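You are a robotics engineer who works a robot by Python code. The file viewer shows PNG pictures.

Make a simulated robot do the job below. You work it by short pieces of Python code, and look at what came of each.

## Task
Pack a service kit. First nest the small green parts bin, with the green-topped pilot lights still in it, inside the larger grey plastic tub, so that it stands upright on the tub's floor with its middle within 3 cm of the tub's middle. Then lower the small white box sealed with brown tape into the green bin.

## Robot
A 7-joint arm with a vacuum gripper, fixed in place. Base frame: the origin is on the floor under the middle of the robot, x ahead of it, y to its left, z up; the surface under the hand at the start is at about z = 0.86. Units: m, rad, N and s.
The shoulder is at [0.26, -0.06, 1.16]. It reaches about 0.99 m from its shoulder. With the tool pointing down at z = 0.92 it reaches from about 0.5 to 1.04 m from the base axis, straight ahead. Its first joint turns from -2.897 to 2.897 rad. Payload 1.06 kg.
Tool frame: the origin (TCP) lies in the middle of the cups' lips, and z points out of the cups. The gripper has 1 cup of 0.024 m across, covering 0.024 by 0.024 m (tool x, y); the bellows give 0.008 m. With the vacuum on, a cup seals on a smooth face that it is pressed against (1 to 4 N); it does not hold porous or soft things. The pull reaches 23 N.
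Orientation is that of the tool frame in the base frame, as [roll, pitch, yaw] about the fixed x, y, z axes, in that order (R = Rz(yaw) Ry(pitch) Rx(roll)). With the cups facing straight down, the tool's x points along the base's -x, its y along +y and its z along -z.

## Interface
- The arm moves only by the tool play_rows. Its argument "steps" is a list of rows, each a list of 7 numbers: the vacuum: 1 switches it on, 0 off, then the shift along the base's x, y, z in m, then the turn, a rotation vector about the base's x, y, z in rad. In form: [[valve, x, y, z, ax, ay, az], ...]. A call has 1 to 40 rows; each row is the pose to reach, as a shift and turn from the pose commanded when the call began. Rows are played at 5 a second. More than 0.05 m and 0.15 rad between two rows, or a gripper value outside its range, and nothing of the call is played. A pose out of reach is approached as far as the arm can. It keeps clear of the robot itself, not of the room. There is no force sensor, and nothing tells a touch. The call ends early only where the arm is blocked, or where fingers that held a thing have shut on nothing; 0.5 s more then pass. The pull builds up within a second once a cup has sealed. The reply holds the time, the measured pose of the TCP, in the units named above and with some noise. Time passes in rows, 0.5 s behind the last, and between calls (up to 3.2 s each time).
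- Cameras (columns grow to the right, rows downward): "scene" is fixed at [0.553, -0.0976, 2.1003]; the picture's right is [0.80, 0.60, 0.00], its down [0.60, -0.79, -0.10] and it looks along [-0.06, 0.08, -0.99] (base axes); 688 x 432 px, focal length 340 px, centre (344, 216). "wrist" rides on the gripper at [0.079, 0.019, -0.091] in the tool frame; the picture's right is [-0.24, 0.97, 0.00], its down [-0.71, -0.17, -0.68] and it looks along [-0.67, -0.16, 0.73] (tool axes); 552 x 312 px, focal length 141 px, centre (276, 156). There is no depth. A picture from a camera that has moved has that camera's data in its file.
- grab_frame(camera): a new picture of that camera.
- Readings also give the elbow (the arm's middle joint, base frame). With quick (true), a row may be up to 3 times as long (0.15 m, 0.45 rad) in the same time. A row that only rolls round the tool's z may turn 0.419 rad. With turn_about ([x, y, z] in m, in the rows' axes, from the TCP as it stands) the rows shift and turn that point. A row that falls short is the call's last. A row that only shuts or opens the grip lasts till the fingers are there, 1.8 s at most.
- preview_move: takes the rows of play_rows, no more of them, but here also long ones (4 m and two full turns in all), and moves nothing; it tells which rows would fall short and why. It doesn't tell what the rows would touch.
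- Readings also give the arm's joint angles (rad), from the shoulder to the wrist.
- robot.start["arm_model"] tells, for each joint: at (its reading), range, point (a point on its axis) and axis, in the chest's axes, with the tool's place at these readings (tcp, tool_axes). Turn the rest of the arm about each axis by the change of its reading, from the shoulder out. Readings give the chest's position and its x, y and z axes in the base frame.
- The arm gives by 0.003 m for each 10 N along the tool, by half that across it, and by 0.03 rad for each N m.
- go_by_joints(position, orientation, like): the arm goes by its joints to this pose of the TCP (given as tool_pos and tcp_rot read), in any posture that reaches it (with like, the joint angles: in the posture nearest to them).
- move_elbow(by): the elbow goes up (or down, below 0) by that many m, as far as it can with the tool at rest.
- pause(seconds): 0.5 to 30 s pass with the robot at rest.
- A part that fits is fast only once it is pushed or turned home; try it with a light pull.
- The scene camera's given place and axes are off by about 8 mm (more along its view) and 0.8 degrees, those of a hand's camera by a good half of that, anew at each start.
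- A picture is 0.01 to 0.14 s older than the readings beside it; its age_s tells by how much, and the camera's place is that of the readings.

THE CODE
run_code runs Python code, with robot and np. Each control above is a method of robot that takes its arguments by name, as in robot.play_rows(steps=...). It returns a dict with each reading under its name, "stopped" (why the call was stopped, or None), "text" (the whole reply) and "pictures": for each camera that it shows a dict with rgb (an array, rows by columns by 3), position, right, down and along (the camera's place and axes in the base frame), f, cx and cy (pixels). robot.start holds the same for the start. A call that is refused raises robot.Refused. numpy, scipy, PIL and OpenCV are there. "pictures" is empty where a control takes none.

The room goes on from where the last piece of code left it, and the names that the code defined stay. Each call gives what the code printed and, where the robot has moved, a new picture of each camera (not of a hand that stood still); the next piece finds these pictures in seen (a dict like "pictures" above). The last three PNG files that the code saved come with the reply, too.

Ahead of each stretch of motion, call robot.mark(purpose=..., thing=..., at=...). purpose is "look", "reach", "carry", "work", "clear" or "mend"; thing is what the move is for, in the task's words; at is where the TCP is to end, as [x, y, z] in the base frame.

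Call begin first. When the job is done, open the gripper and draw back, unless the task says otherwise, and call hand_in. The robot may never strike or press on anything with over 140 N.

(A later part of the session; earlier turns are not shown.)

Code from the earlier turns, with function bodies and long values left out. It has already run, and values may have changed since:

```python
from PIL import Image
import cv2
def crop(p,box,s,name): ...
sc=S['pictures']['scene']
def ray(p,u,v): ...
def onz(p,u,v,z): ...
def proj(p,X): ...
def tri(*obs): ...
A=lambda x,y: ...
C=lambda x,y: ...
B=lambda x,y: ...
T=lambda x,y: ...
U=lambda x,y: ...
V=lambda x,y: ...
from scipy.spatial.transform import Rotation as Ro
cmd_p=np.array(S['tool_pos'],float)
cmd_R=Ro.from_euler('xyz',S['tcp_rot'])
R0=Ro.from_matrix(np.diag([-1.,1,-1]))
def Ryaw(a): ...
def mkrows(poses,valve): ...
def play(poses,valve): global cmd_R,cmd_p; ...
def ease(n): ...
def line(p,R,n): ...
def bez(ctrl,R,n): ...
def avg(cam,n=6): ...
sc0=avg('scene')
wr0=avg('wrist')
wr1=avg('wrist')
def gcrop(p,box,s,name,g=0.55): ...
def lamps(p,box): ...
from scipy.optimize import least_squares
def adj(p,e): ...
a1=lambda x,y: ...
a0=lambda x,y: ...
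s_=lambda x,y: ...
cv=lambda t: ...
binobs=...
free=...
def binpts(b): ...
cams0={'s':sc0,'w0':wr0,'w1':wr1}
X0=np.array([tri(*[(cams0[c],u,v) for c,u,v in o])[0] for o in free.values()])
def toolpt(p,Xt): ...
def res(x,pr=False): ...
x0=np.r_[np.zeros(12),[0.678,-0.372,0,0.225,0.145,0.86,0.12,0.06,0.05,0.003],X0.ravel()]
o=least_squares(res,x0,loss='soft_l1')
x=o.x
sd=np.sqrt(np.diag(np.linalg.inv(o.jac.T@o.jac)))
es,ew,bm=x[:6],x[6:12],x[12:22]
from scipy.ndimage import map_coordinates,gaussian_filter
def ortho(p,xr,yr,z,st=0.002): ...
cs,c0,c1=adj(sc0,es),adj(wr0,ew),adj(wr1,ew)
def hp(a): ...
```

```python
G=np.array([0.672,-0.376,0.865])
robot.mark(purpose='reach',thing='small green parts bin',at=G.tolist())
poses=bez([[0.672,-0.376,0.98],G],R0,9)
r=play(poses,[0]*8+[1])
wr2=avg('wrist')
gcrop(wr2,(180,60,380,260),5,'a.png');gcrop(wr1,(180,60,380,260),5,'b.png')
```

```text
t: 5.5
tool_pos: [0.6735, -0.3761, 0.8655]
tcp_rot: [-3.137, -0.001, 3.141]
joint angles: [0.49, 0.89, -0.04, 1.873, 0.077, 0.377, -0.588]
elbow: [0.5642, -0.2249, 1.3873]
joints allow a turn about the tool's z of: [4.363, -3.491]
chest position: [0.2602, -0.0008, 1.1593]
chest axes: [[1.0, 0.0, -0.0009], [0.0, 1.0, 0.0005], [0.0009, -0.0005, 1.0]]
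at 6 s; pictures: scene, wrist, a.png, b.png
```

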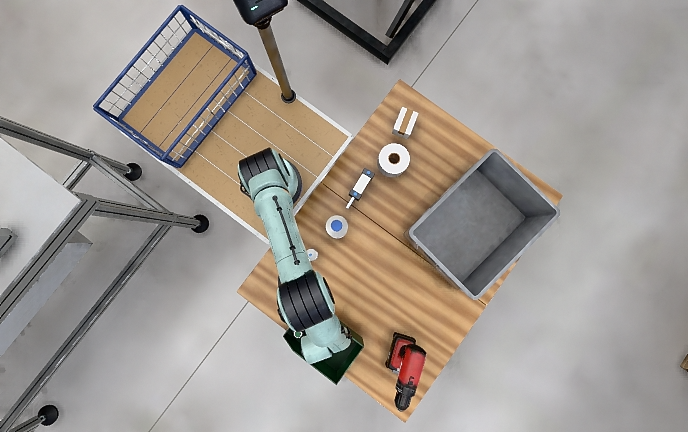

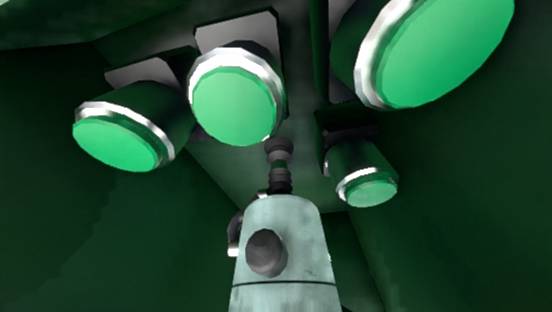

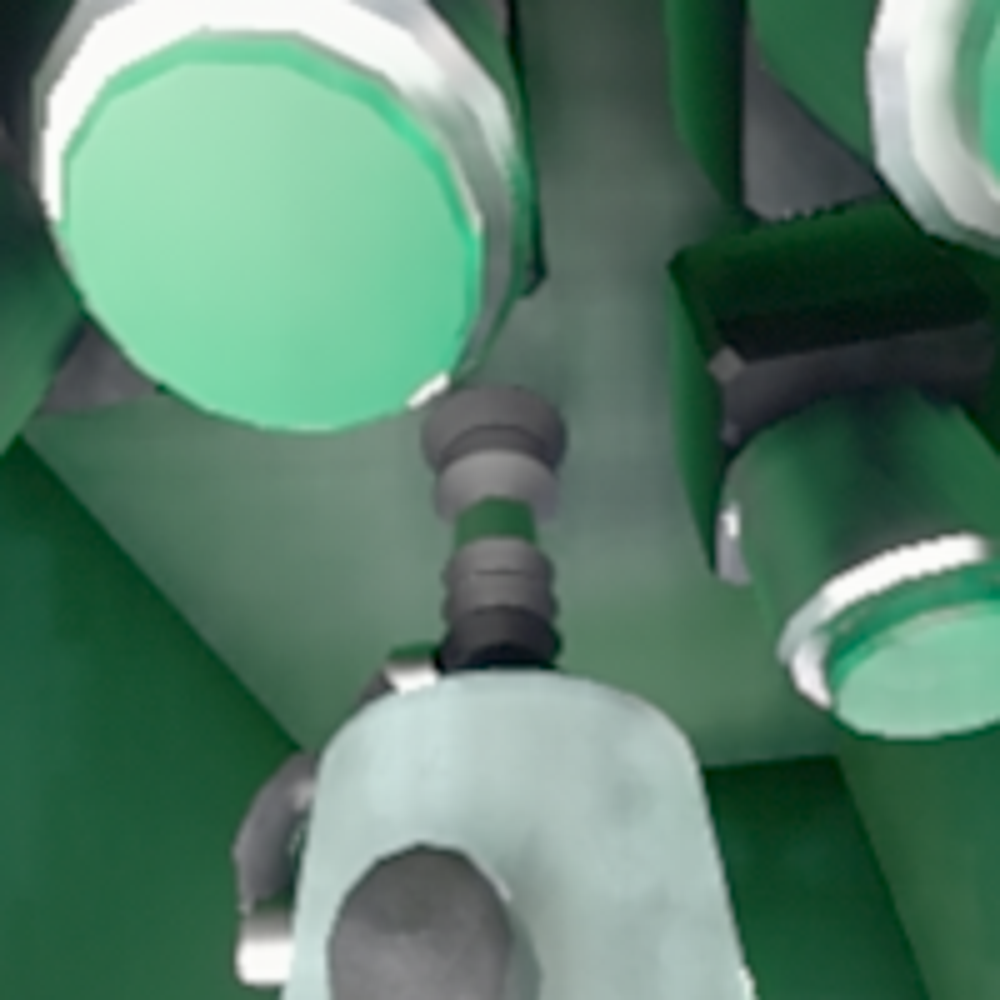

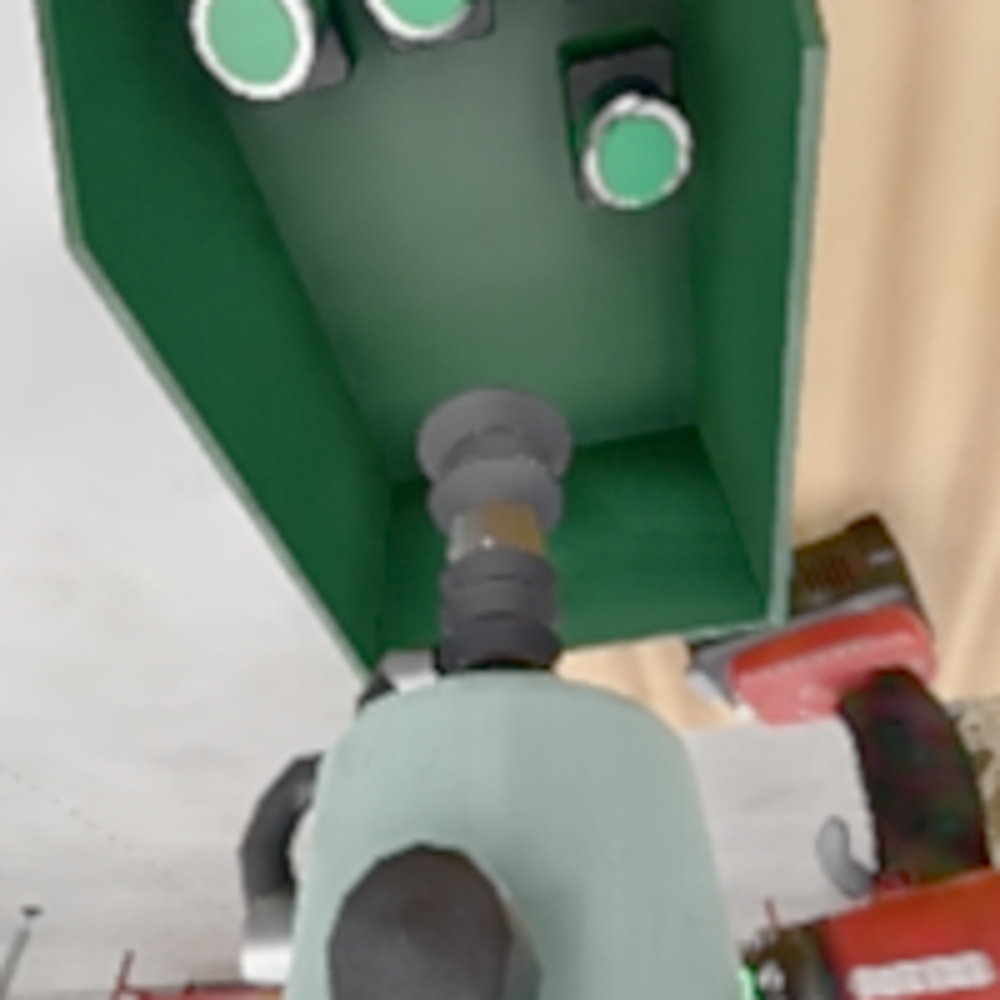

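```python
print(lamps(wr2,(0,0,552,312)))
gcrop(wr2,(0,0,552,312),2,'a.png',0.45)
gcrop(wr2,(250,125,310,205),12,'b.png');gcrop(wr0,(250,125,310,205),12,'c.png')
c2=adj(wr2,ew)
print(tri((c1,*a1(748,725)[1:]),(c2,347,211.4)))
print(tri((c1,*a1(180,205)[1:]),(c2,93,41)))
```

```text
[(array([437.0621,  48.4402]), np.int32(10640)), (array([234.2056, 106.5692]), np.int32(5320)), (array([281.7083,  92.0417]), np.int32(24)), (array([115.0985, 144.5624]), np.int32(3123)), (array([371.2465, 193.7414]), np.int32(986))]
(array([ 0.8032, -0.3096,  0.8661]), [np.float64(0.0007689416163628556), np.float64(0.0007689416163628719)])
(array([ 0.5817, -0.4536,  0.8634]), [np.float64(0.0014005631282409824), np.float64(0.0014005631282409266)])
at 6 s; pictures: a.png, b.png, c.png
```

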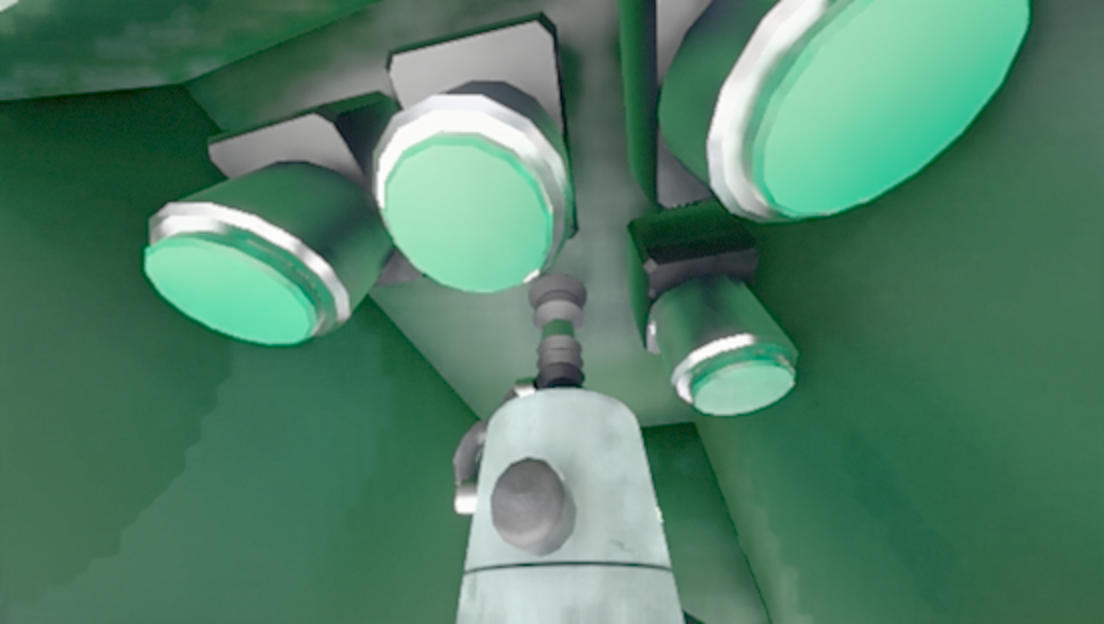

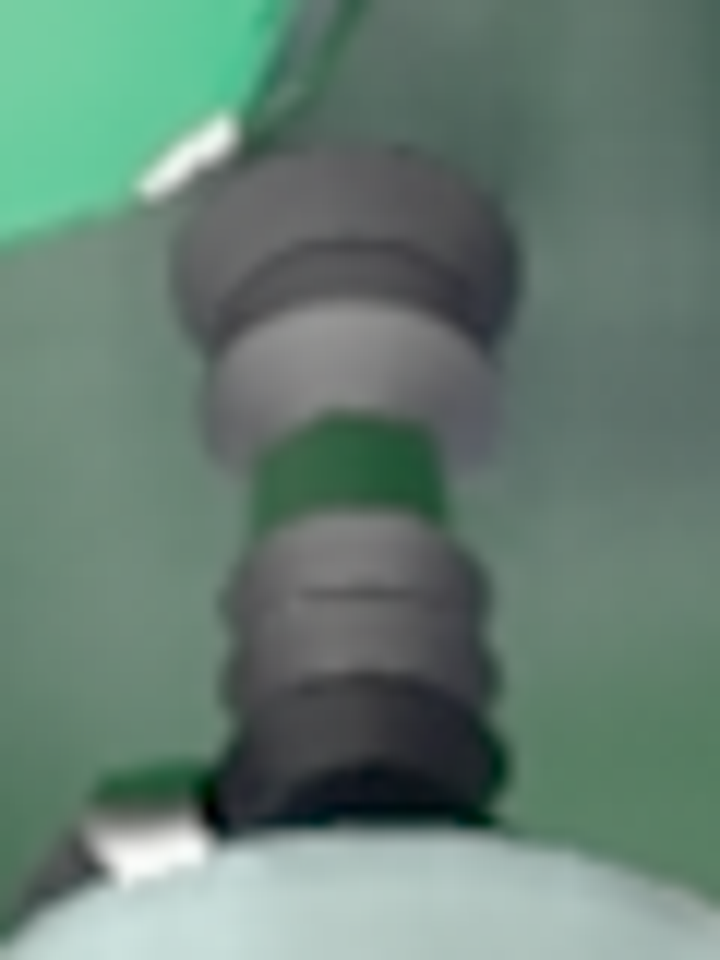

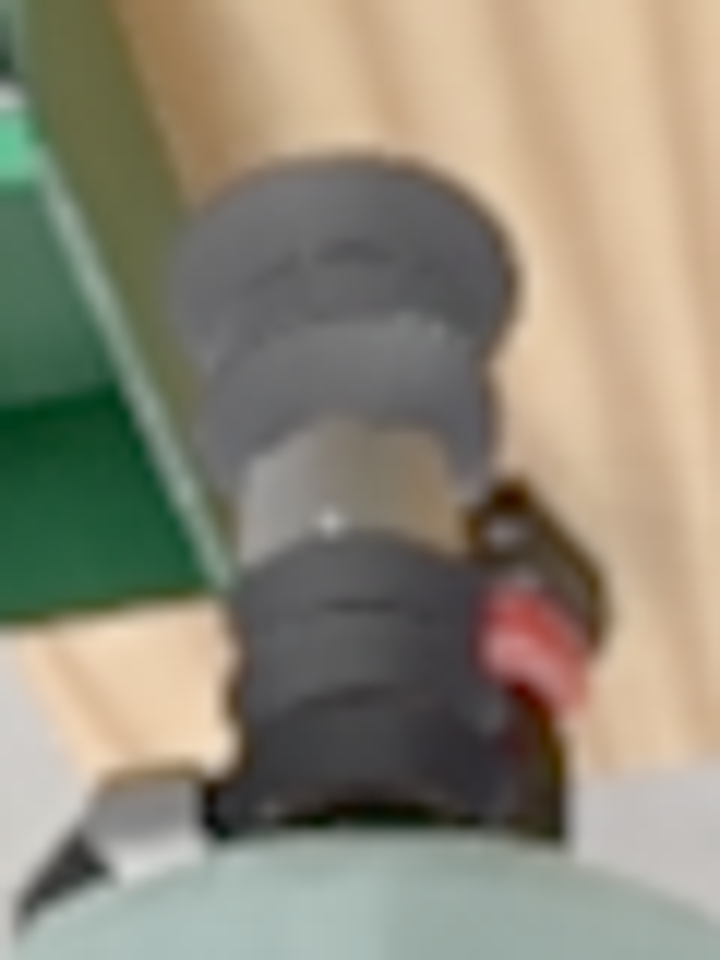

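```python
cams0['w2']=wr2
_bp=binpts
def binpts2(b):
    P=_bp(b);cx,cy,yaw,L,W,z0,H,hf,s,zf=b
    P['FRf']=Ro.from_rotvec([0,0,yaw]).apply([-L/2+.003,-W/2+.003,zf])+[cx,cy,z0];return P
binpts=binpts2
binobs['FRf']=[a1(180,203),('w2',92,42)]
binobs['BLf'].append(('w2',347,211.4))
free['L2'].append(('w2',234.3,113.0));free['L1'].append(('w2',118,149.5));free['L4'].append(('w2',371,195.5))
o=least_squares(res,x,loss='soft_l1');x=o.x;res(x,True)
sd=np.sqrt(np.diag(np.linalg.inv(o.jac.T@o.jac)))
print('\n',x[:6],x[6:12]);print(x[12:22]);print(sd[12:22])
for k,X in zip(free,x[22:].reshape(-1,3)):print(k,X)
es,ew,bm=x[:6],x[6:12],x[12:22]
```

```text
FRt w1 [0.3 1.7]; FRt w0 [-0.3  0.1]; FRt s [0.1 0.1]; FLt w0 [0.  0.3]; FLt s [ 0.2 -0.1]; SR w1 [ 0.5 -0.4]; SR w0 [-0.4 -0. ]; SR s [0.2 0.3]; SL w1 [-0.2  0.1]; SL s [-0.4 -0.4]; BRt w0 [-0.3  0.2]; BRt s [ 0.1 -0.2]; BLt w1 [-1.4  0.7]; BLt s [0.3 1. ]; BLt w0 [1.  0.7]; BRf w1 [ 0.7 -1. ]; BRf w0 [ 0.  -0.8]; BRf s [-0.2 -0.1]; BLf w1 [-0.  -0.2]; BLf w2 [ 1.3 -0.7]; FLb w0 [ 0.3 -0.5]; FLb s [ 0.4 -0. ]; FRb w0 [-0.1 -0. ]; BLb s [-0.1  0.4]; FRf w1 [-0.3 -1.9]; FRf w2 [-0.3  0.1]; L3 s [-0.4 -0.2]; L3 w0 [ 0.1 -0. ]; L3 w1 [0.  0.1]; L2 s [-0.3 -0.1]; L2 w0 [0.1 0. ]; L2 w1 [-0.2 -0. ]; L2 w2 [0. 0.]; L1 s [ 0.1 -0.1]; L1 w0 [ 0.4 -0.1]; L1 w1 [0.2 1. ]; L1 w2 [-0.1 -0.1]; L4 s [-0.2 -0.1]; L4 w0 [ 0.2 -0.2]; L4 w1 [-0.3  0.2]; L4 w2 [ 0.1 -0. ]; tc s [-0.2 -0.1]; tc w0 [0.  0.1]; cap s [-0.  -0.1]; cap w0 [-0.  0.]; cb s [0.1 0.2]; cb w0 [ 0.  -0.1]; rod s [0.1 0.2]; rod w0 [ 0.  -0.1]; roll s [0.2 0.3]; roll w0 [ 0.  -0.1]; tNR s [0.  0.3]; tNR w0 [ 0.1 -0.1]; tFR s [ 0.  -0.2]; tFR w0 [-0.2  0.1]; tFL s [-0.  -0.3]; tFL w0 [-0.2  0.2]; tfFL s [-0.  -0.2]; tfFL w0 [-0.1  0.1]; 
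 [ 0.0019 -0.0005 -0.0039 -0.0077  0.0075 -0.0021] [-0.0028  0.0025  0.0009 -0.001   0.0029  0.001 ]
[ 0.6921 -0.3802  0.0043  0.2284  0.1485  0.8629  0.1087  0.0538  0.053
  0.0027]
[0.003  0.0011 0.0045 0.0013 0.0011 0.0038 0.002  0.0022 0.0006 0.0017]
L3 [ 0.6072 -0.3305  0.9233]
L2 [ 0.6095 -0.3751  0.9223]
L1 [ 0.6127 -0.4172  0.9212]
L4 [ 0.6613 -0.3326  0.9213]
tc [ 0.3509 -0.448   0.8622]
cap [ 0.4996 -0.0499  1.0174]
cb [0.4798 0.0856 0.9039]
rod [0.4855 0.0293 0.8838]
roll [0.5139 0.2703 0.9161]
tNR [0.7052 0.0781 1.0355]
tFR [0.9717 0.0359 1.0409]
tFL [1.0277 0.4043 1.0401]
tfFL [1.0263 0.4    0.8665]
at 6 s; pictures: none, as the robot has not moved
```

```python
G=np.array([0.672,-0.376,0.860])
robot.mark(purpose='reach',thing='small green parts bin',at=G.tolist())
r=play(line(G,R0,2),1)
wr3=avg('wrist')
gcrop(wr3,(0,0,552,312),2,'a.png',0.45)
gcrop(wr3,(250,125,310,205),12,'b.png')
print(lamps(wr3,(0,0,552,312)))
```

```text
t: 6.3
tool_pos: [0.6734, -0.3762, 0.8644]
tcp_rot: [-3.136, 0.001, 3.141]
joint angles: [0.49, 0.892, -0.04, 1.871, 0.077, 0.375, -0.586]
elbow: [0.5647, -0.2232, 1.3884]
joints allow a turn about the tool's z of: [4.363, -3.491]
chest position: [0.2599, -0.0006, 1.1594]
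chest axes: [[1.0, 0.0, -0.0006], [0.0, 1.0, 0.0003], [0.0006, -0.0003, 1.0]]
[(array([439.9906,  49.3285]), np.int32(11014)), (array([233.5403, 107.9988]), np.int32(5411)), (array([280.8548,  91.7581]), np.int32(31)), (array([113.3894, 146.5258]), np.int32(3101)), (array([371.3273, 195.2189]), np.int32(996))]
at 6 s; pictures: scene, wrist, a.png, b.png
```

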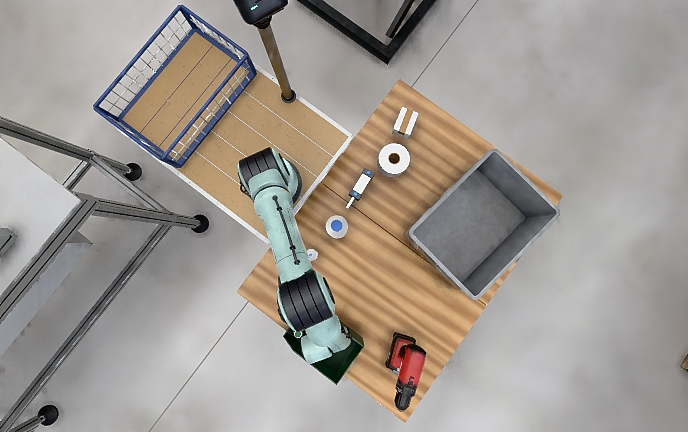

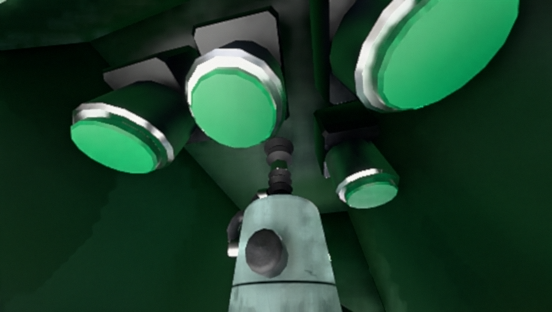

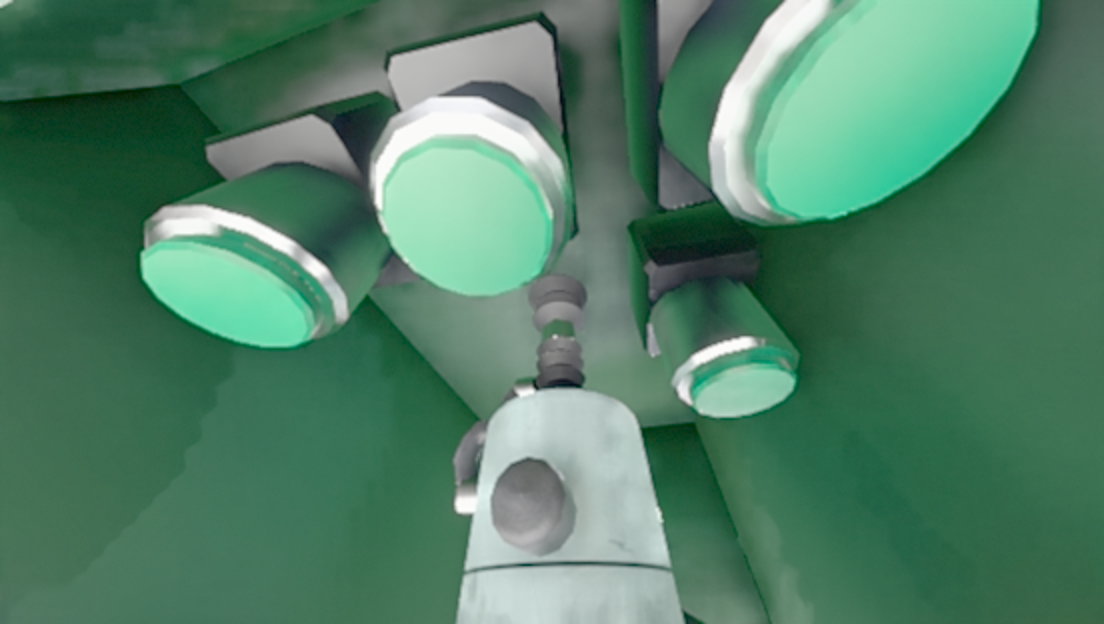

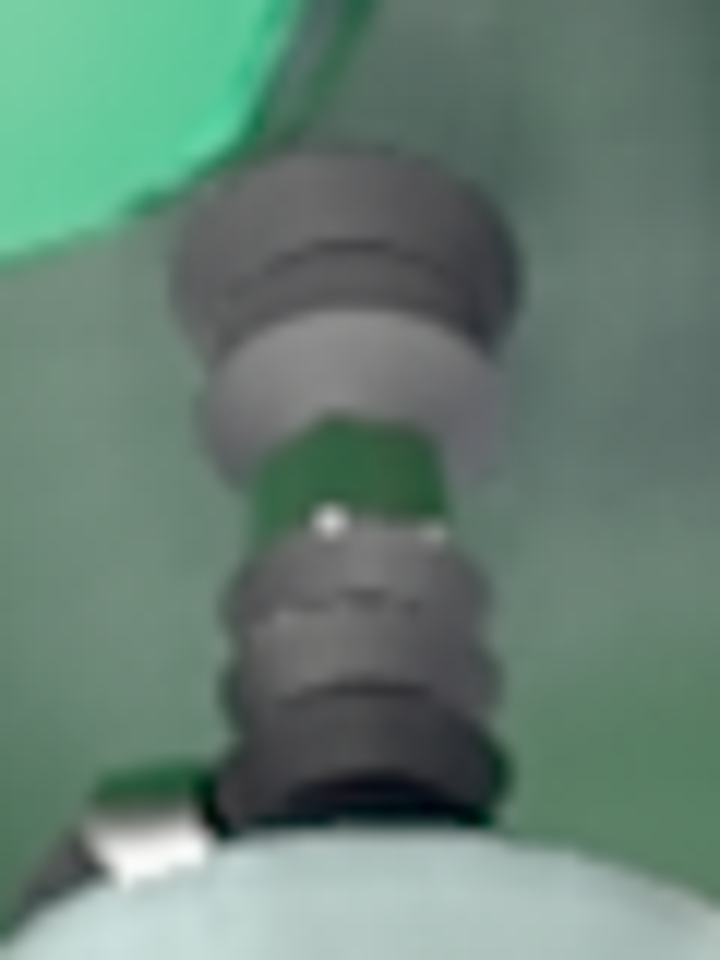

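```python
robot.mark(purpose='carry',thing='small green parts bin',at=[0.859,0.219,0.871])
r=play(line([0.672,-0.374,0.905],R0,6),1)
wr4=avg('wrist');sc4=avg('scene')
gcrop(wr4,(0,0,552,312),2,'a.png',0.45)
gcrop(sc4,(270,285,380,395),8,'b.png')
print(lamps(wr4,(0,0,552,312)))
```

```text
t: 8.4
tool_pos: [0.6733, -0.3737, 0.9059]
tcp_rot: [3.141, -0.003, -3.139]
joint angles: [0.485, 0.803, -0.044, 1.895, 0.073, 0.447, -0.581]
elbow: [0.5473, -0.215, 1.4176]
joints allow a turn about the tool's z of: [4.363, -3.491]
chest position: [0.2603, -0.0009, 1.1593]
chest axes: [[1.0, 0.0, -0.0009], [0.0, 1.0, 0.0005], [0.0009, -0.0005, 1.0]]
[(array([437.8814,  47.7572]), np.int32(10444)), (array([234.4963, 105.5155]), np.int32(5405)), (array([282.2727,  91.4091]), np.int32(22)), (array([107.6429, 115.5714]), np.int32(14)), (array([114.6409, 144.634 ]), np.int32(3165)), (array([371.1926, 193.1813]), np.int32(1067))]
at 8 s; pictures: scene, wrist, a.png, b.png
```

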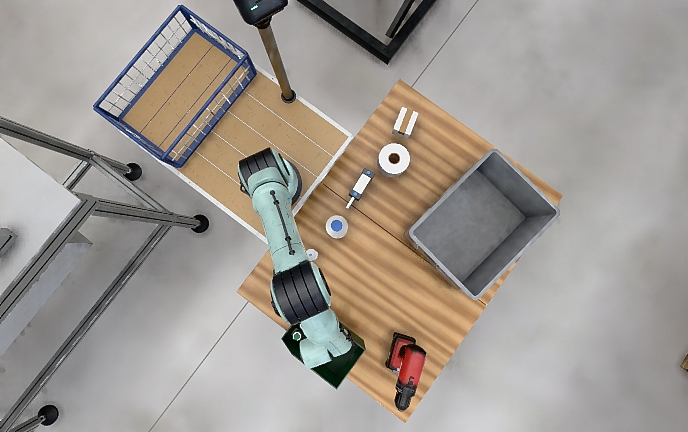

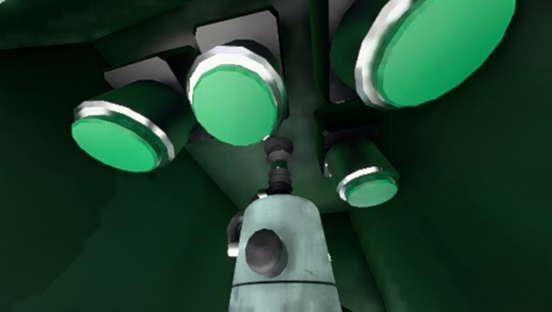

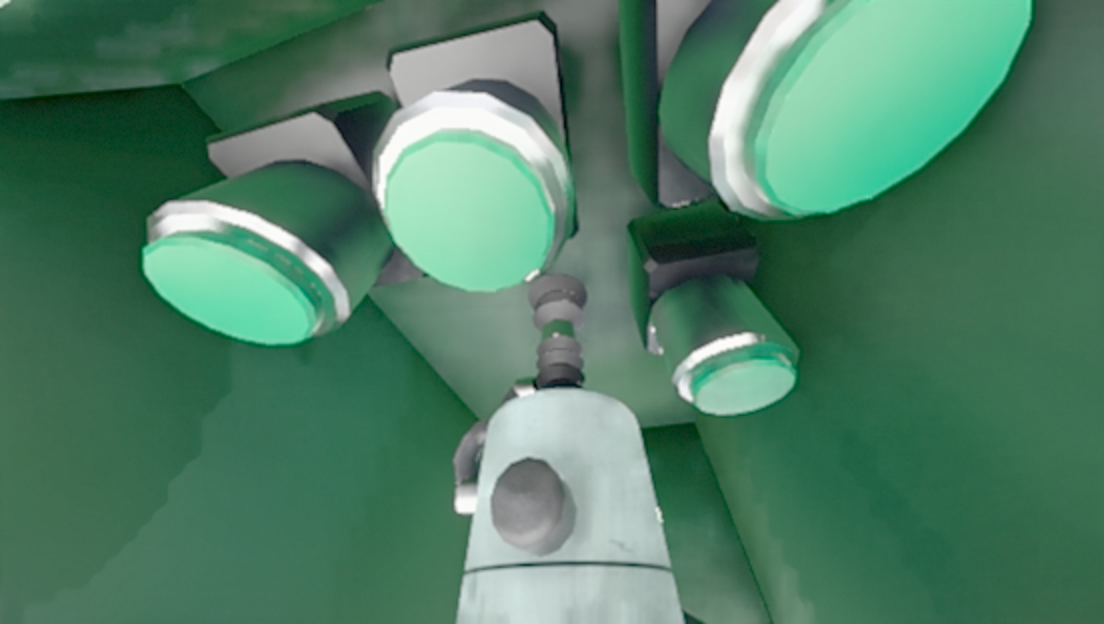

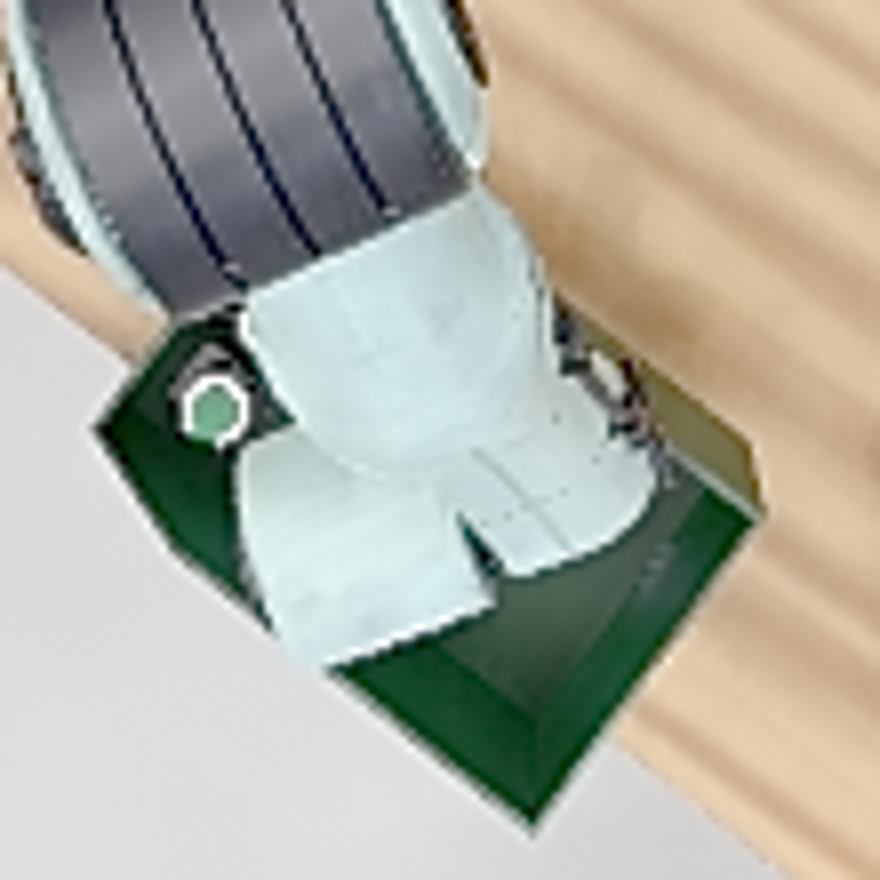

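```python
yawT=np.radians(81.1)
poses=bez([[0.672,-0.372,1.20],[0.68,-0.22,1.14],[0.858,0.222,1.14],[0.858,0.222,1.07]],Ryaw(yawT),28)
prev=cmd_p
for p,R in poses:
    Rr=R*R0.inv();cor=p+Rr.apply([[0.133,0.07,0],[0.133,-0.079,0],[-0.097,0.07,0],[-0.097,-0.079,0]])
    print(p,round(np.linalg.norm(p-prev),3),cor[:,0].min().round(3),cor[:,0].max().round(3),cor[:,1].max().round(3));prev=p
print(robot.preview_move(steps=mkrows(poses+[(np.array([0.858,0.222,0.87]),Ryaw(yawT))],1))['text'])
```

```text
[ 0.672  -0.374   0.9075] 0.002 0.575 0.805 -0.303
[ 0.672  -0.3739  0.9149] 0.007 0.574 0.806 -0.302
[ 0.672  -0.3735  0.9271] 0.012 0.572 0.808 -0.298
[ 0.6721 -0.3726  0.944 ] 0.017 0.57 0.81 -0.293
[ 0.6723 -0.3706  0.9653] 0.021 0.568 0.813 -0.287
[ 0.6727 -0.3666  0.9906] 0.026 0.566 0.816 -0.277
[ 0.6737 -0.3592  1.0191] 0.029 0.564 0.82 -0.263
[ 0.6759 -0.3461  1.0492] 0.033 0.564 0.825 -0.244
[ 0.68   -0.3248  1.0779] 0.036 0.566 0.831 -0.215
[ 0.6867 -0.2947  1.1012] 0.039 0.57 0.84 -0.178
[ 0.6958 -0.2584  1.1174] 0.041 0.578 0.85 -0.135
[ 0.7066 -0.2186  1.1275] 0.042 0.587 0.861 -0.089
[ 0.7186 -0.1771  1.1332] 0.044 0.599 0.873 -0.042
[ 0.7314 -0.1349  1.1358] 0.044 0.612 0.884 0.005
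[ 0.7448 -0.0928  1.1361] 0.044 0.627 0.895 0.051
[ 0.7584 -0.0514  1.1349] 0.044 0.642 0.905 0.095
[ 0.772  -0.0112  1.1324] 0.043 0.658 0.914 0.137
[0.7854 0.0272 1.129 ] 0.041 0.675 0.923 0.177
[0.7983 0.0635 1.1248] 0.039 0.691 0.93 0.214
[0.8105 0.0971 1.12  ] 0.036 0.707 0.937 0.247
[0.8217 0.1276 1.1146] 0.033 0.722 0.943 0.277
[0.8319 0.1546 1.1087] 0.029 0.736 0.948 0.303
[0.8407 0.1778 1.1022] 0.026 0.748 0.952 0.324
[0.848  0.1966 1.0951] 0.021 0.758 0.955 0.342
[0.8535 0.2106 1.0873] 0.017 0.766 0.957 0.355
[0.8568 0.219  1.0792] 0.012 0.771 0.958 0.362
[0.8579 0.2218 1.0725] 0.007 0.773 0.957 0.364
[0.858 0.222 1.07 ] 0.002 0.774 0.957 0.364
every row is in reach
at 8 s; pictures: scene, wrist
```

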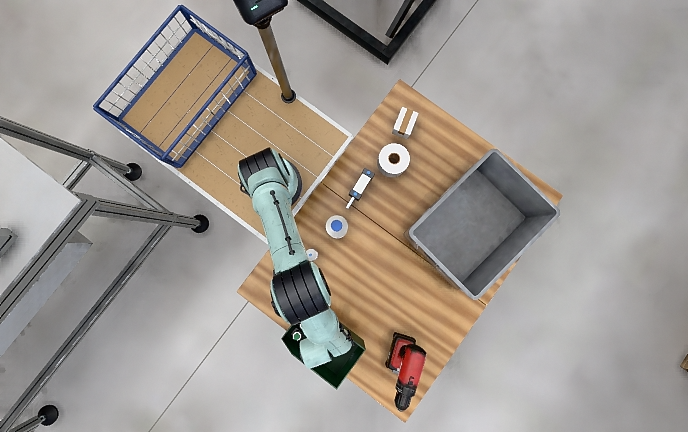

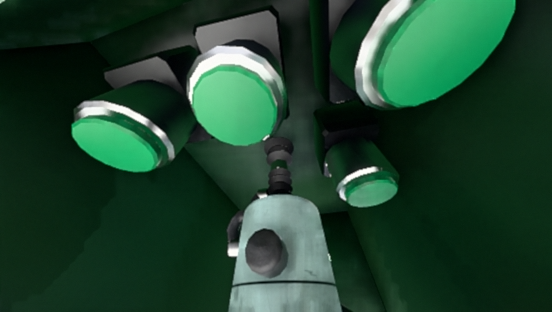

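```python
robot.mark(purpose='carry',thing='small green parts bin',at=[0.858,0.222,0.871])
r=play(poses,1)
wr5=avg('wrist');sc5=avg('scene')
cs=adj(sc5,es)
def overlay(p,box,s,name,polys,g=0.7):
    im=(255*(np.asarray(p['rgb'],float)/255)**g).astype(np.uint8)[box[1]:box[3],box[0]:box[2]]
    im=cv2.resize(im,None,fx=s,fy=s,interpolation=cv2.INTER_CUBIC)
    for P,c in polys:
        for X in P:
            uv=(proj(p,X)-box[:2])*s; cv2.circle(im,tuple(int(round(a)) for a in uv),4,c,-1)
    Image.fromarray(im).save(name)
Pb=np.array(list(binpts(bm).values()))-[0.6735,-0.3761,0.8655]
Rr=Ro.from_euler('xyz',r['tcp_rot'])*R0.inv()
overlay(cs,(390,135,580,315),5,'a.png',[(Rr.apply(Pb)+r['tool_pos'],(255,0,0))])
```

```text
t: 14.5
tool_pos: [0.8607, 0.2212, 1.0702]
tcp_rot: [-3.14, 0.006, -1.73]
joint angles: [-0.288, 0.791, 0.415, 1.388, -0.34, 1.028, -0.644]
elbow: [0.5617, 0.0463, 1.4242]
joints allow a turn about the tool's z of: [4.189, -2.793]
chest position: [0.2603, -0.0002, 1.1593]
chest axes: [[1.0, 0.0001, -0.0009], [-0.0001, 1.0, -0.0001], [0.0009, 0.0001, 1.0]]
at 14 s; pictures: scene, wrist, a.png
```

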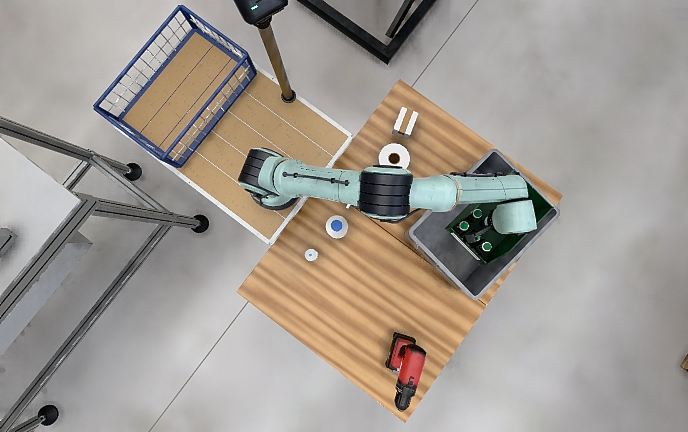

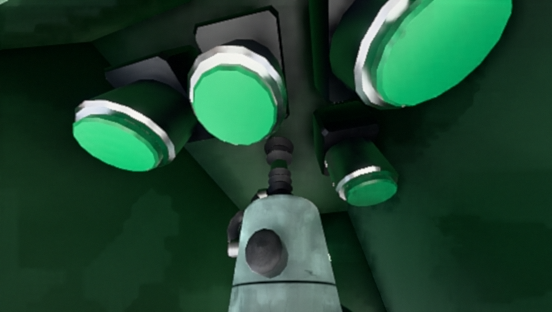

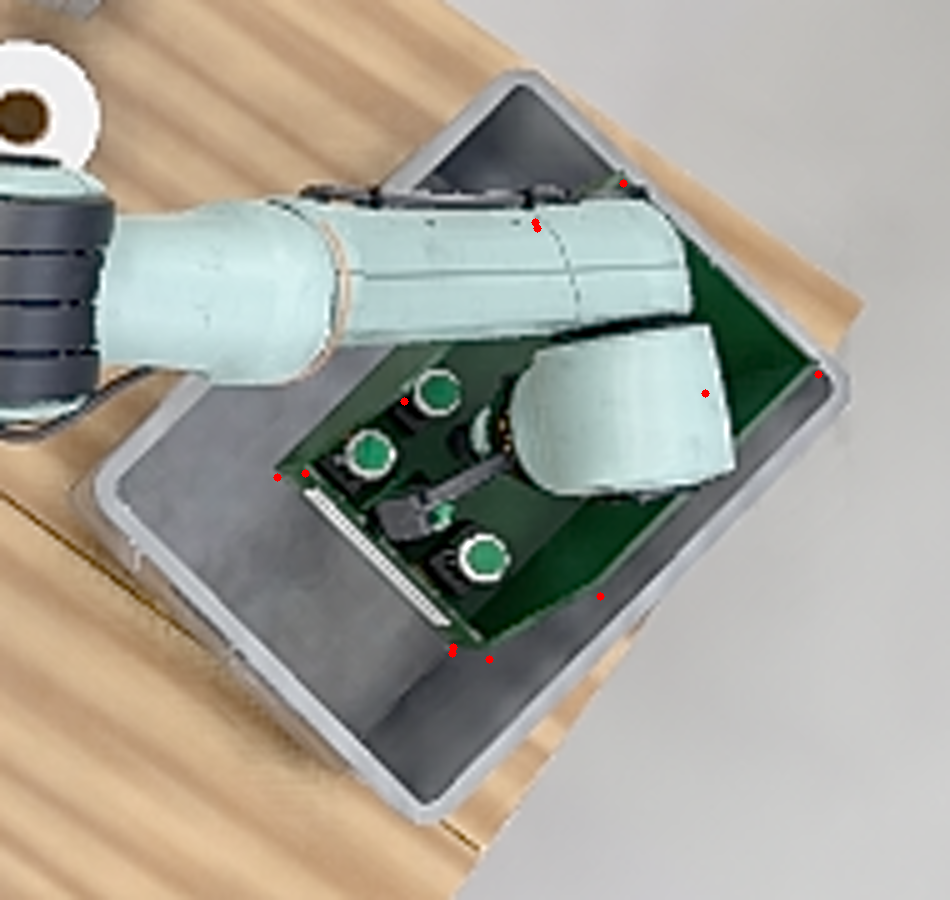

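```python
robot.mark(purpose='carry',thing='small green parts bin',at=[0.858,0.222,0.868])
poses=line([0.858,0.222,0.868],Ryaw(yawT),13)
r=play(poses,1)
wr6=avg('wrist');sc6=avg('scene')
print(lamps(wr5,(0,0,552,312)));print(lamps(wr6,(0,0,552,312)))
Rr=Ro.from_euler('xyz',r['tcp_rot'])*R0.inv()
overlay(adj(sc6,es),(390,135,580,315),5,'a.png',[(Rr.apply(Pb)+r['tool_pos'],(255,0,0))])
```

```text
t: 17.3
tool_pos: [0.8581, 0.2221, 0.8698]
tcp_rot: [-3.14, 0.004, -1.732]
joint angles: [-0.349, 1.079, 0.311, 1.417, -0.426, 0.707, -0.579]
elbow: [0.6169, 0.0839, 1.3228]
joints allow a turn about the tool's z of: [4.363, -2.793]
chest position: [0.2602, -0.0002, 1.1593]
chest axes: [[1.0, 0.0, -0.0009], [0.0, 1.0, -0.0001], [0.0009, 0.0001, 1.0]]
[(array([3.2222, 1.2778]), np.int32(18)), (array([436.2698,  47.733 ]), np.int32(10232)), (array([381.8119,  33.0046]), np.int32(109)), (array([234.4955, 104.8159]), np.int32(5312)), (array([280.587 ,  87.0217]), np.int32(23)), (array([115.3445, 143.2181]), np.int32(3253)), (array([371.6379, 192.2681]), np.int32(914))]
[(array([437.026 ,  48.7003]), np.int32(10938)), (array([234.4593, 107.4032]), np.int32(5308)), (array([279.3387,  88.8613]), np.int32(155)), (array([114.9992, 145.1722]), np.int32(3139)), (array([131.0169, 122.3136]), np.int32(118)), (array([152.5   , 132.9167]), np.int32(12)), (array([151.9286, 136.7857]), np.int32(14)), (array([161.8521, 145.5423]), np.int32(71)), (array([367.8571, 176.0357]), np.int32(28)), (array([371.5219, 193.4016]), np.int32(1006)), (array([344.9167, 187.0833]), np.int32(24)), (array([401.7, 302.8]), np.int32(100))]
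at 17 s; pictures: scene, wrist, a.png
```

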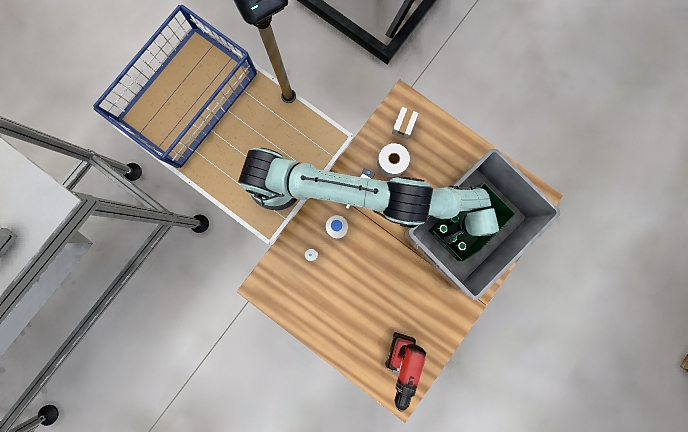

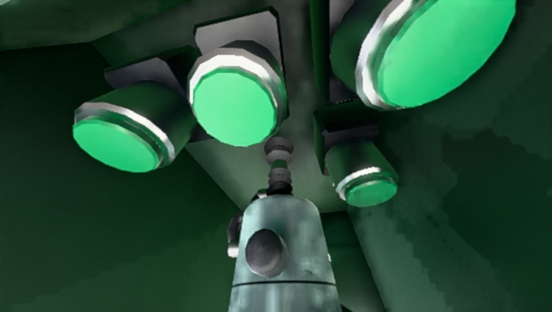

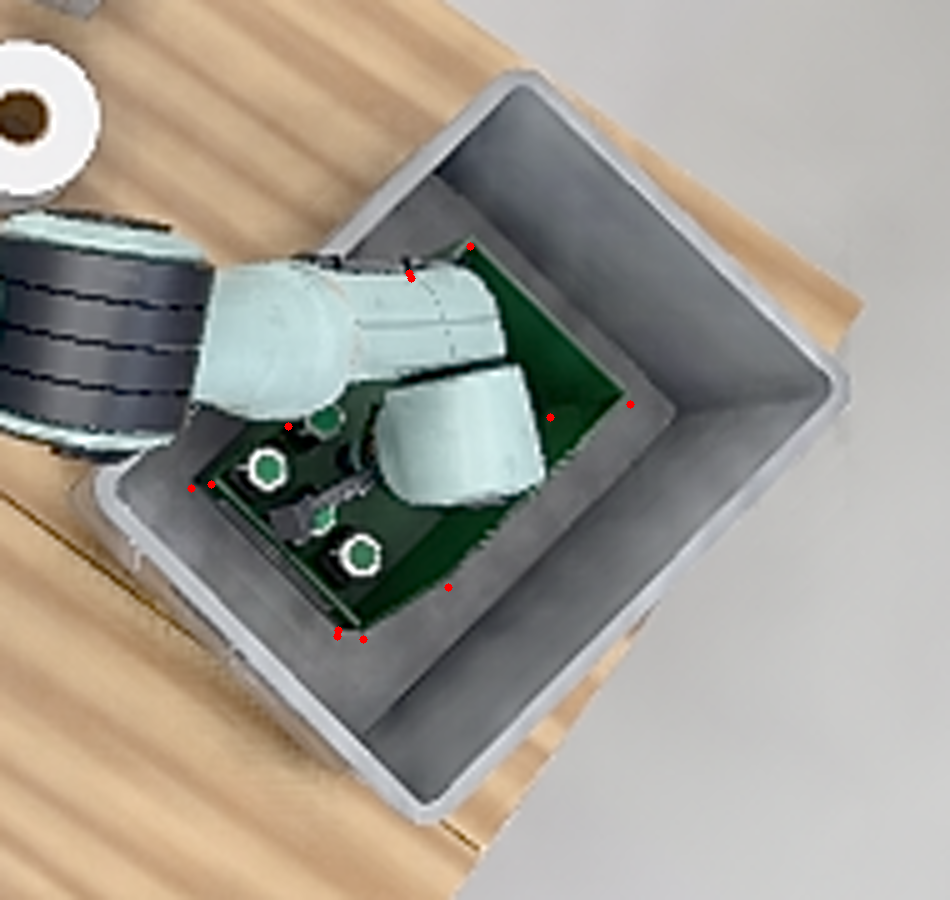

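```python
sca=avg('scene',12)
crop(sca,(385,100,425,145),22,'a.png')
cs=adj(sca,es)
for z in (0.90,0.91,0.92):
    P=np.array([onz(cs,*B(*a)[1:],z) for a in [(372,107),(435,130),(399,221),(333,194)]]);print(P,P.mean(0))
for a in [(388,235),(329,213)]: print(onz(cs,*B(*a)[1:],0.862))
poses=bez([[0.858,0.222,1.20],[0.80,0.25,1.17],[0.48,0.40,1.14],[0.46,0.413,0.99]],Ryaw(np.radians(104)),24)
prev=cmd_p
for p,R in poses: print(p,round(np.linalg.norm(p-prev),3));prev=p
print(robot.preview_move(steps=mkrows(poses+[(np.array([0.46,0.413,0.90]),Ryaw(np.radians(104)))],0))['text'])
```

```text
[[0.4233 0.4506 0.9   ]
 [0.4823 0.4681 0.9   ]
 [0.5065 0.3788 0.9   ]
 [0.4436 0.3627 0.9   ]] [0.4639 0.4151 0.9   ]
[[0.4244 0.4461 0.91  ]
 [0.4829 0.4635 0.91  ]
 [0.5069 0.3749 0.91  ]
 [0.4445 0.3589 0.91  ]] [0.4647 0.4108 0.91  ]
[[0.4255 0.4416 0.92  ]
 [0.4835 0.4588 0.92  ]
 [0.5073 0.3709 0.92  ]
 [0.4454 0.3551 0.92  ]] [0.4654 0.4066 0.92  ]
[0.5047 0.3767 0.862 ]
[0.448  0.3601 0.862 ]
[0.858 0.222 0.871] 0.003
[0.858 0.222 0.88 ] 0.009
[0.8578 0.2221 0.8948] 0.015
[0.8575 0.2223 0.9152] 0.02
[0.8566 0.2227 0.9408] 0.026
[0.8546 0.2236 0.9711] 0.03
[0.8508 0.2255 1.0054] 0.035
[0.8433 0.229  1.0428] 0.038
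[0.8288 0.2359 1.0808] 0.041
[0.803  0.2481 1.1135] 0.043
[0.7665 0.2654 1.1331] 0.045
[0.7255 0.2849 1.1397] 0.046
[0.684  0.3045 1.1378] 0.046
[0.6437 0.3236 1.1305] 0.045
[0.6057 0.3418 1.1194] 0.044
[0.5706 0.3585 1.1055] 0.041
[0.5393 0.3736 1.0892] 0.038
[0.5127 0.3864 1.0712] 0.035
[0.4915 0.3968 1.0521] 0.03
[0.4763 0.4043 1.0329] 0.026
[0.467  0.4091 1.0155] 0.02
[0.4623 0.4116 1.0017] 0.015
[0.4604 0.4127 0.993 ] 0.009
[0.46  0.413 0.99 ] 0.003
every row is in reach
at 17 s; pictures: scene, wrist, a.png
```

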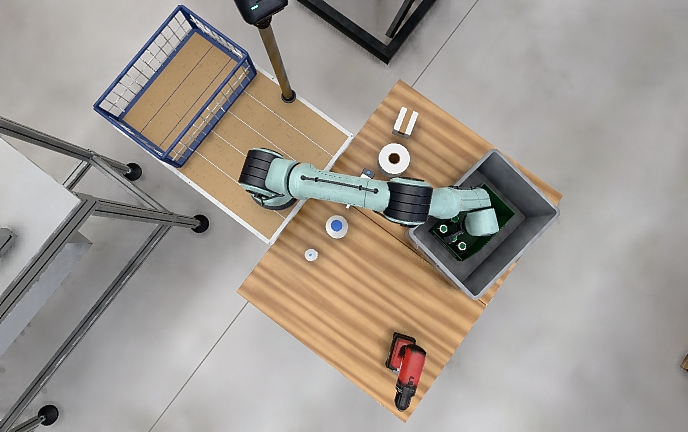

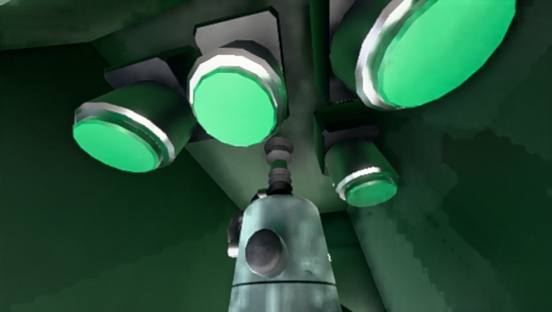

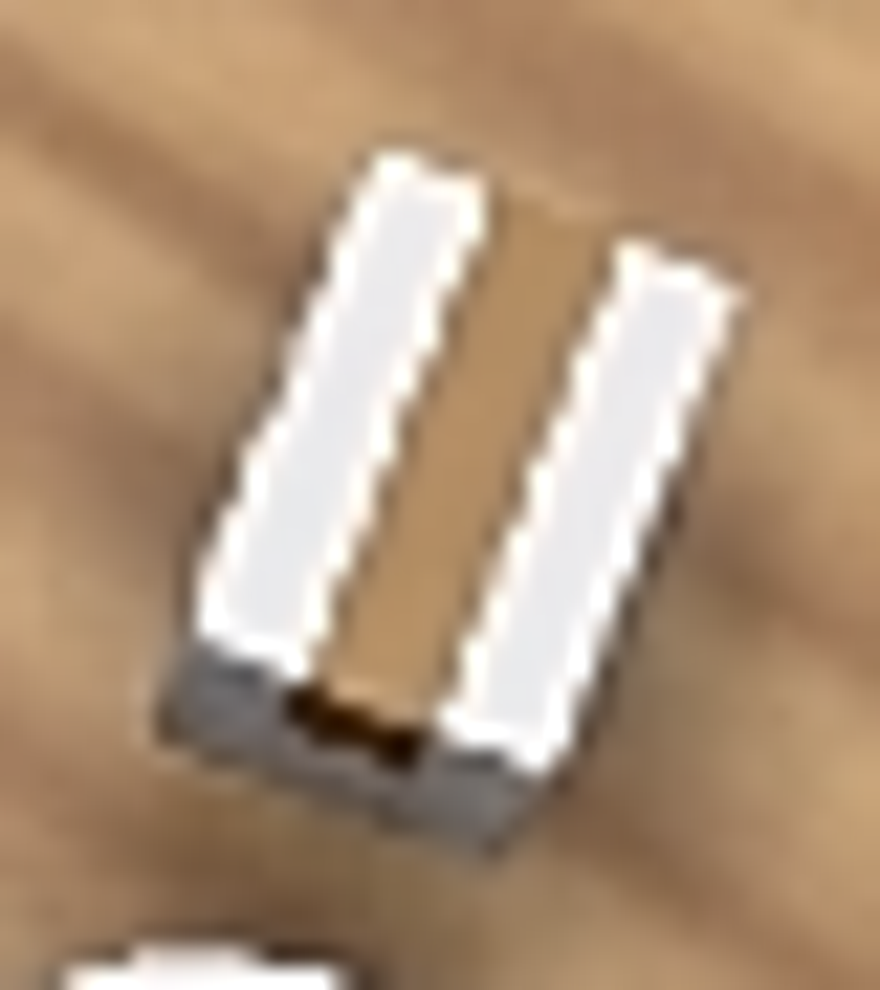

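```python
E=[0.838,0.232,1.07]
robot.mark(purpose='clear',thing='small green parts bin',at=E)
poses=[(cmd_p.copy(),cmd_R)]*3+bez([[0.858,0.222,1.03],E],Ryaw(yawT),8)
r=play(poses,0)
wr7=avg('wrist');sc7=avg('scene')
gcrop(wr7,(0,0,552,312),2,'a.png',0.6)
```

```text
t: 20.8
tool_pos: [0.8405, 0.2315, 1.0711]
tcp_rot: [3.141, 0.002, -1.732]
joint angles: [-0.318, 0.759, 0.405, 1.442, -0.326, 1.004, -0.613]
elbow: [0.548, 0.0514, 1.4362]
joints allow a turn about the tool's z of: [4.189, -2.793]
chest position: [0.2624, -0.0006, 1.1599]
chest axes: [[1.0, 0.0, -0.0012], [0.0, 1.0, -0.0003], [0.0012, 0.0003, 1.0]]
at 21 s; pictures: scene, wrist, a.png
```

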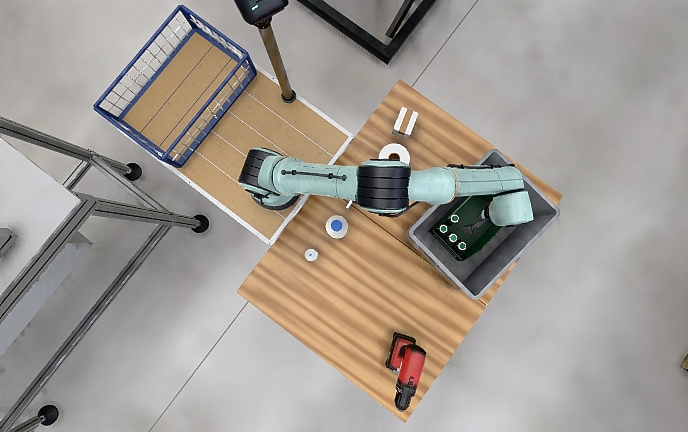

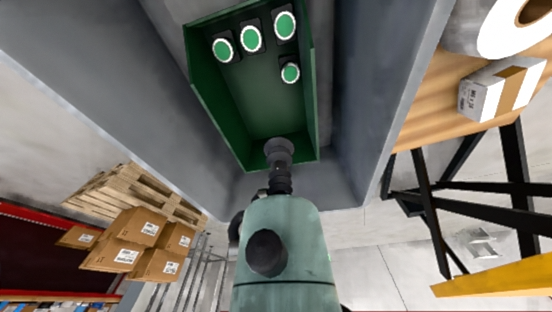

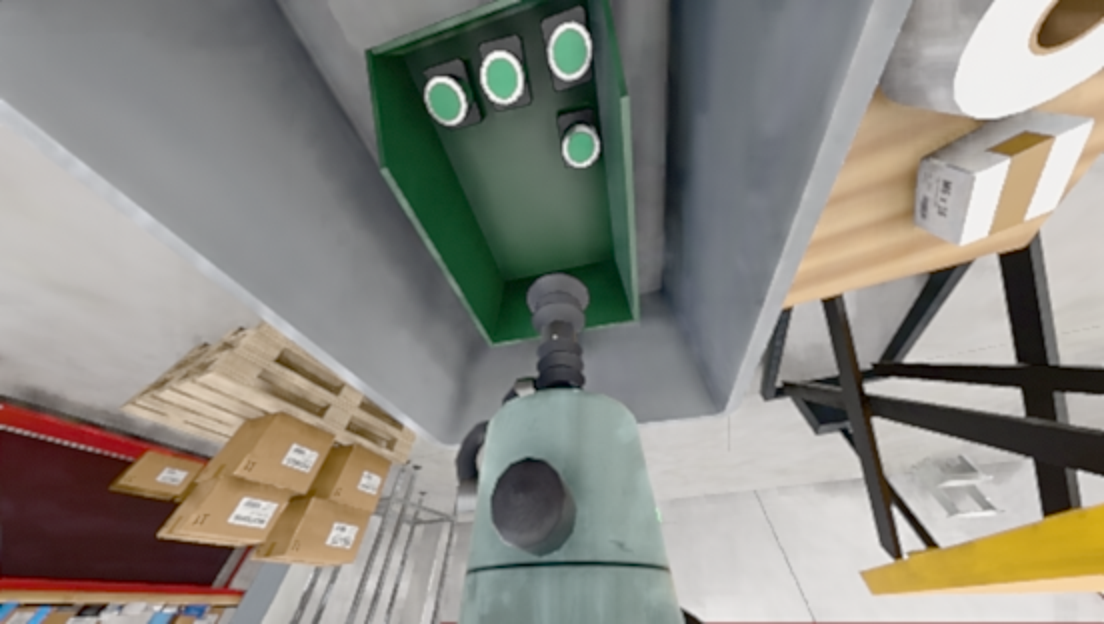

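```python
c7=adj(wr7,ew);cs=adj(sca,es)
Q=lambda x,y:(cs,385+x/22,100+y/22)
for a,b in [((550,782),(975/2,176/2)),((745,288),(960/2,245/2)),((185,632),(1094/2,119/2)),((378,140),(1056/2,207/2)),((495,865),(920/2,160/2))]:
    print(tri(Q(*a),(c7,*b)))
yawB=np.radians(104.5)
robot.mark(purpose='reach',thing='small white box sealed with brown tape',at=[0.464,0.412,0.905])
poses=bez([[0.80,0.25,1.15],[0.48,0.405,1.14],[0.464,0.412,0.975]],Ryaw(yawB),17)
print(np.array([p for p,R in poses]))
r=play(poses,0)
wr8=avg('wrist');sc8=avg('scene')
gcrop(wr8,(176,30,376,210),5,'a.png',1)
gcrop(sc8,(400,140,570,310),6,'b.png',0.6)
```

```text
(array([0.5079, 0.3746, 0.9073]), [np.float64(0.0009474064118080762), np.float64(0.0009474064118081653)])
(array([0.4829, 0.4605, 0.9064]), [np.float64(0.003146576836639501), np.float64(0.003146576836639489)])
(array([0.4446, 0.3582, 0.9056]), [np.float64(0.002039206309740105), np.float64(0.0020392063097399)])
(array([0.4196, 0.4444, 0.9053]), [np.float64(0.0031761815355109656), np.float64(0.003176181535510783)])
(array([0.507 , 0.3765, 0.8572]), [np.float64(0.0013240418414667962), np.float64(0.001324041841466755)])
[[0.8361 0.2329 1.0736]
 [0.8287 0.2364 1.0829]
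 [0.8138 0.2436 1.0944]
 [0.7911 0.2545 1.1049]
 [0.7619 0.2686 1.1129]
 [0.7274 0.2852 1.1176]
 [0.6894 0.3036 1.1185]
 [0.6494 0.3229 1.1153]
 [0.6092 0.3423 1.1077]
 [0.5707 0.3609 1.0954]
 [0.5358 0.3777 1.0784]
 [0.5069 0.3916 1.0573]
 [0.4857 0.4018 1.0335]
 [0.4728 0.4079 1.0103]
 [0.4667 0.4108 0.9913]
 [0.4645 0.4118 0.9791]
 [0.464  0.412  0.975 ]]
t: 24.6
tool_pos: [0.4654, 0.4109, 0.9764]
tcp_rot: [-3.141, 0.003, -1.321]
joint angles: [-0.944, 0.653, 0.424, 2.03, -0.494, 0.555, -0.105]
elbow: [0.4128, 0.1747, 1.4681]
joints allow a turn about the tool's z of: [4.363, -3.491]
chest position: [0.2621, -0.0001, 1.1599]
chest axes: [[1.0, 0.0, -0.0009], [0.0, 1.0, -0.0007], [0.0009, 0.0007, 1.0]]
at 25 s; pictures: scene, wrist, a.png, b.png
```

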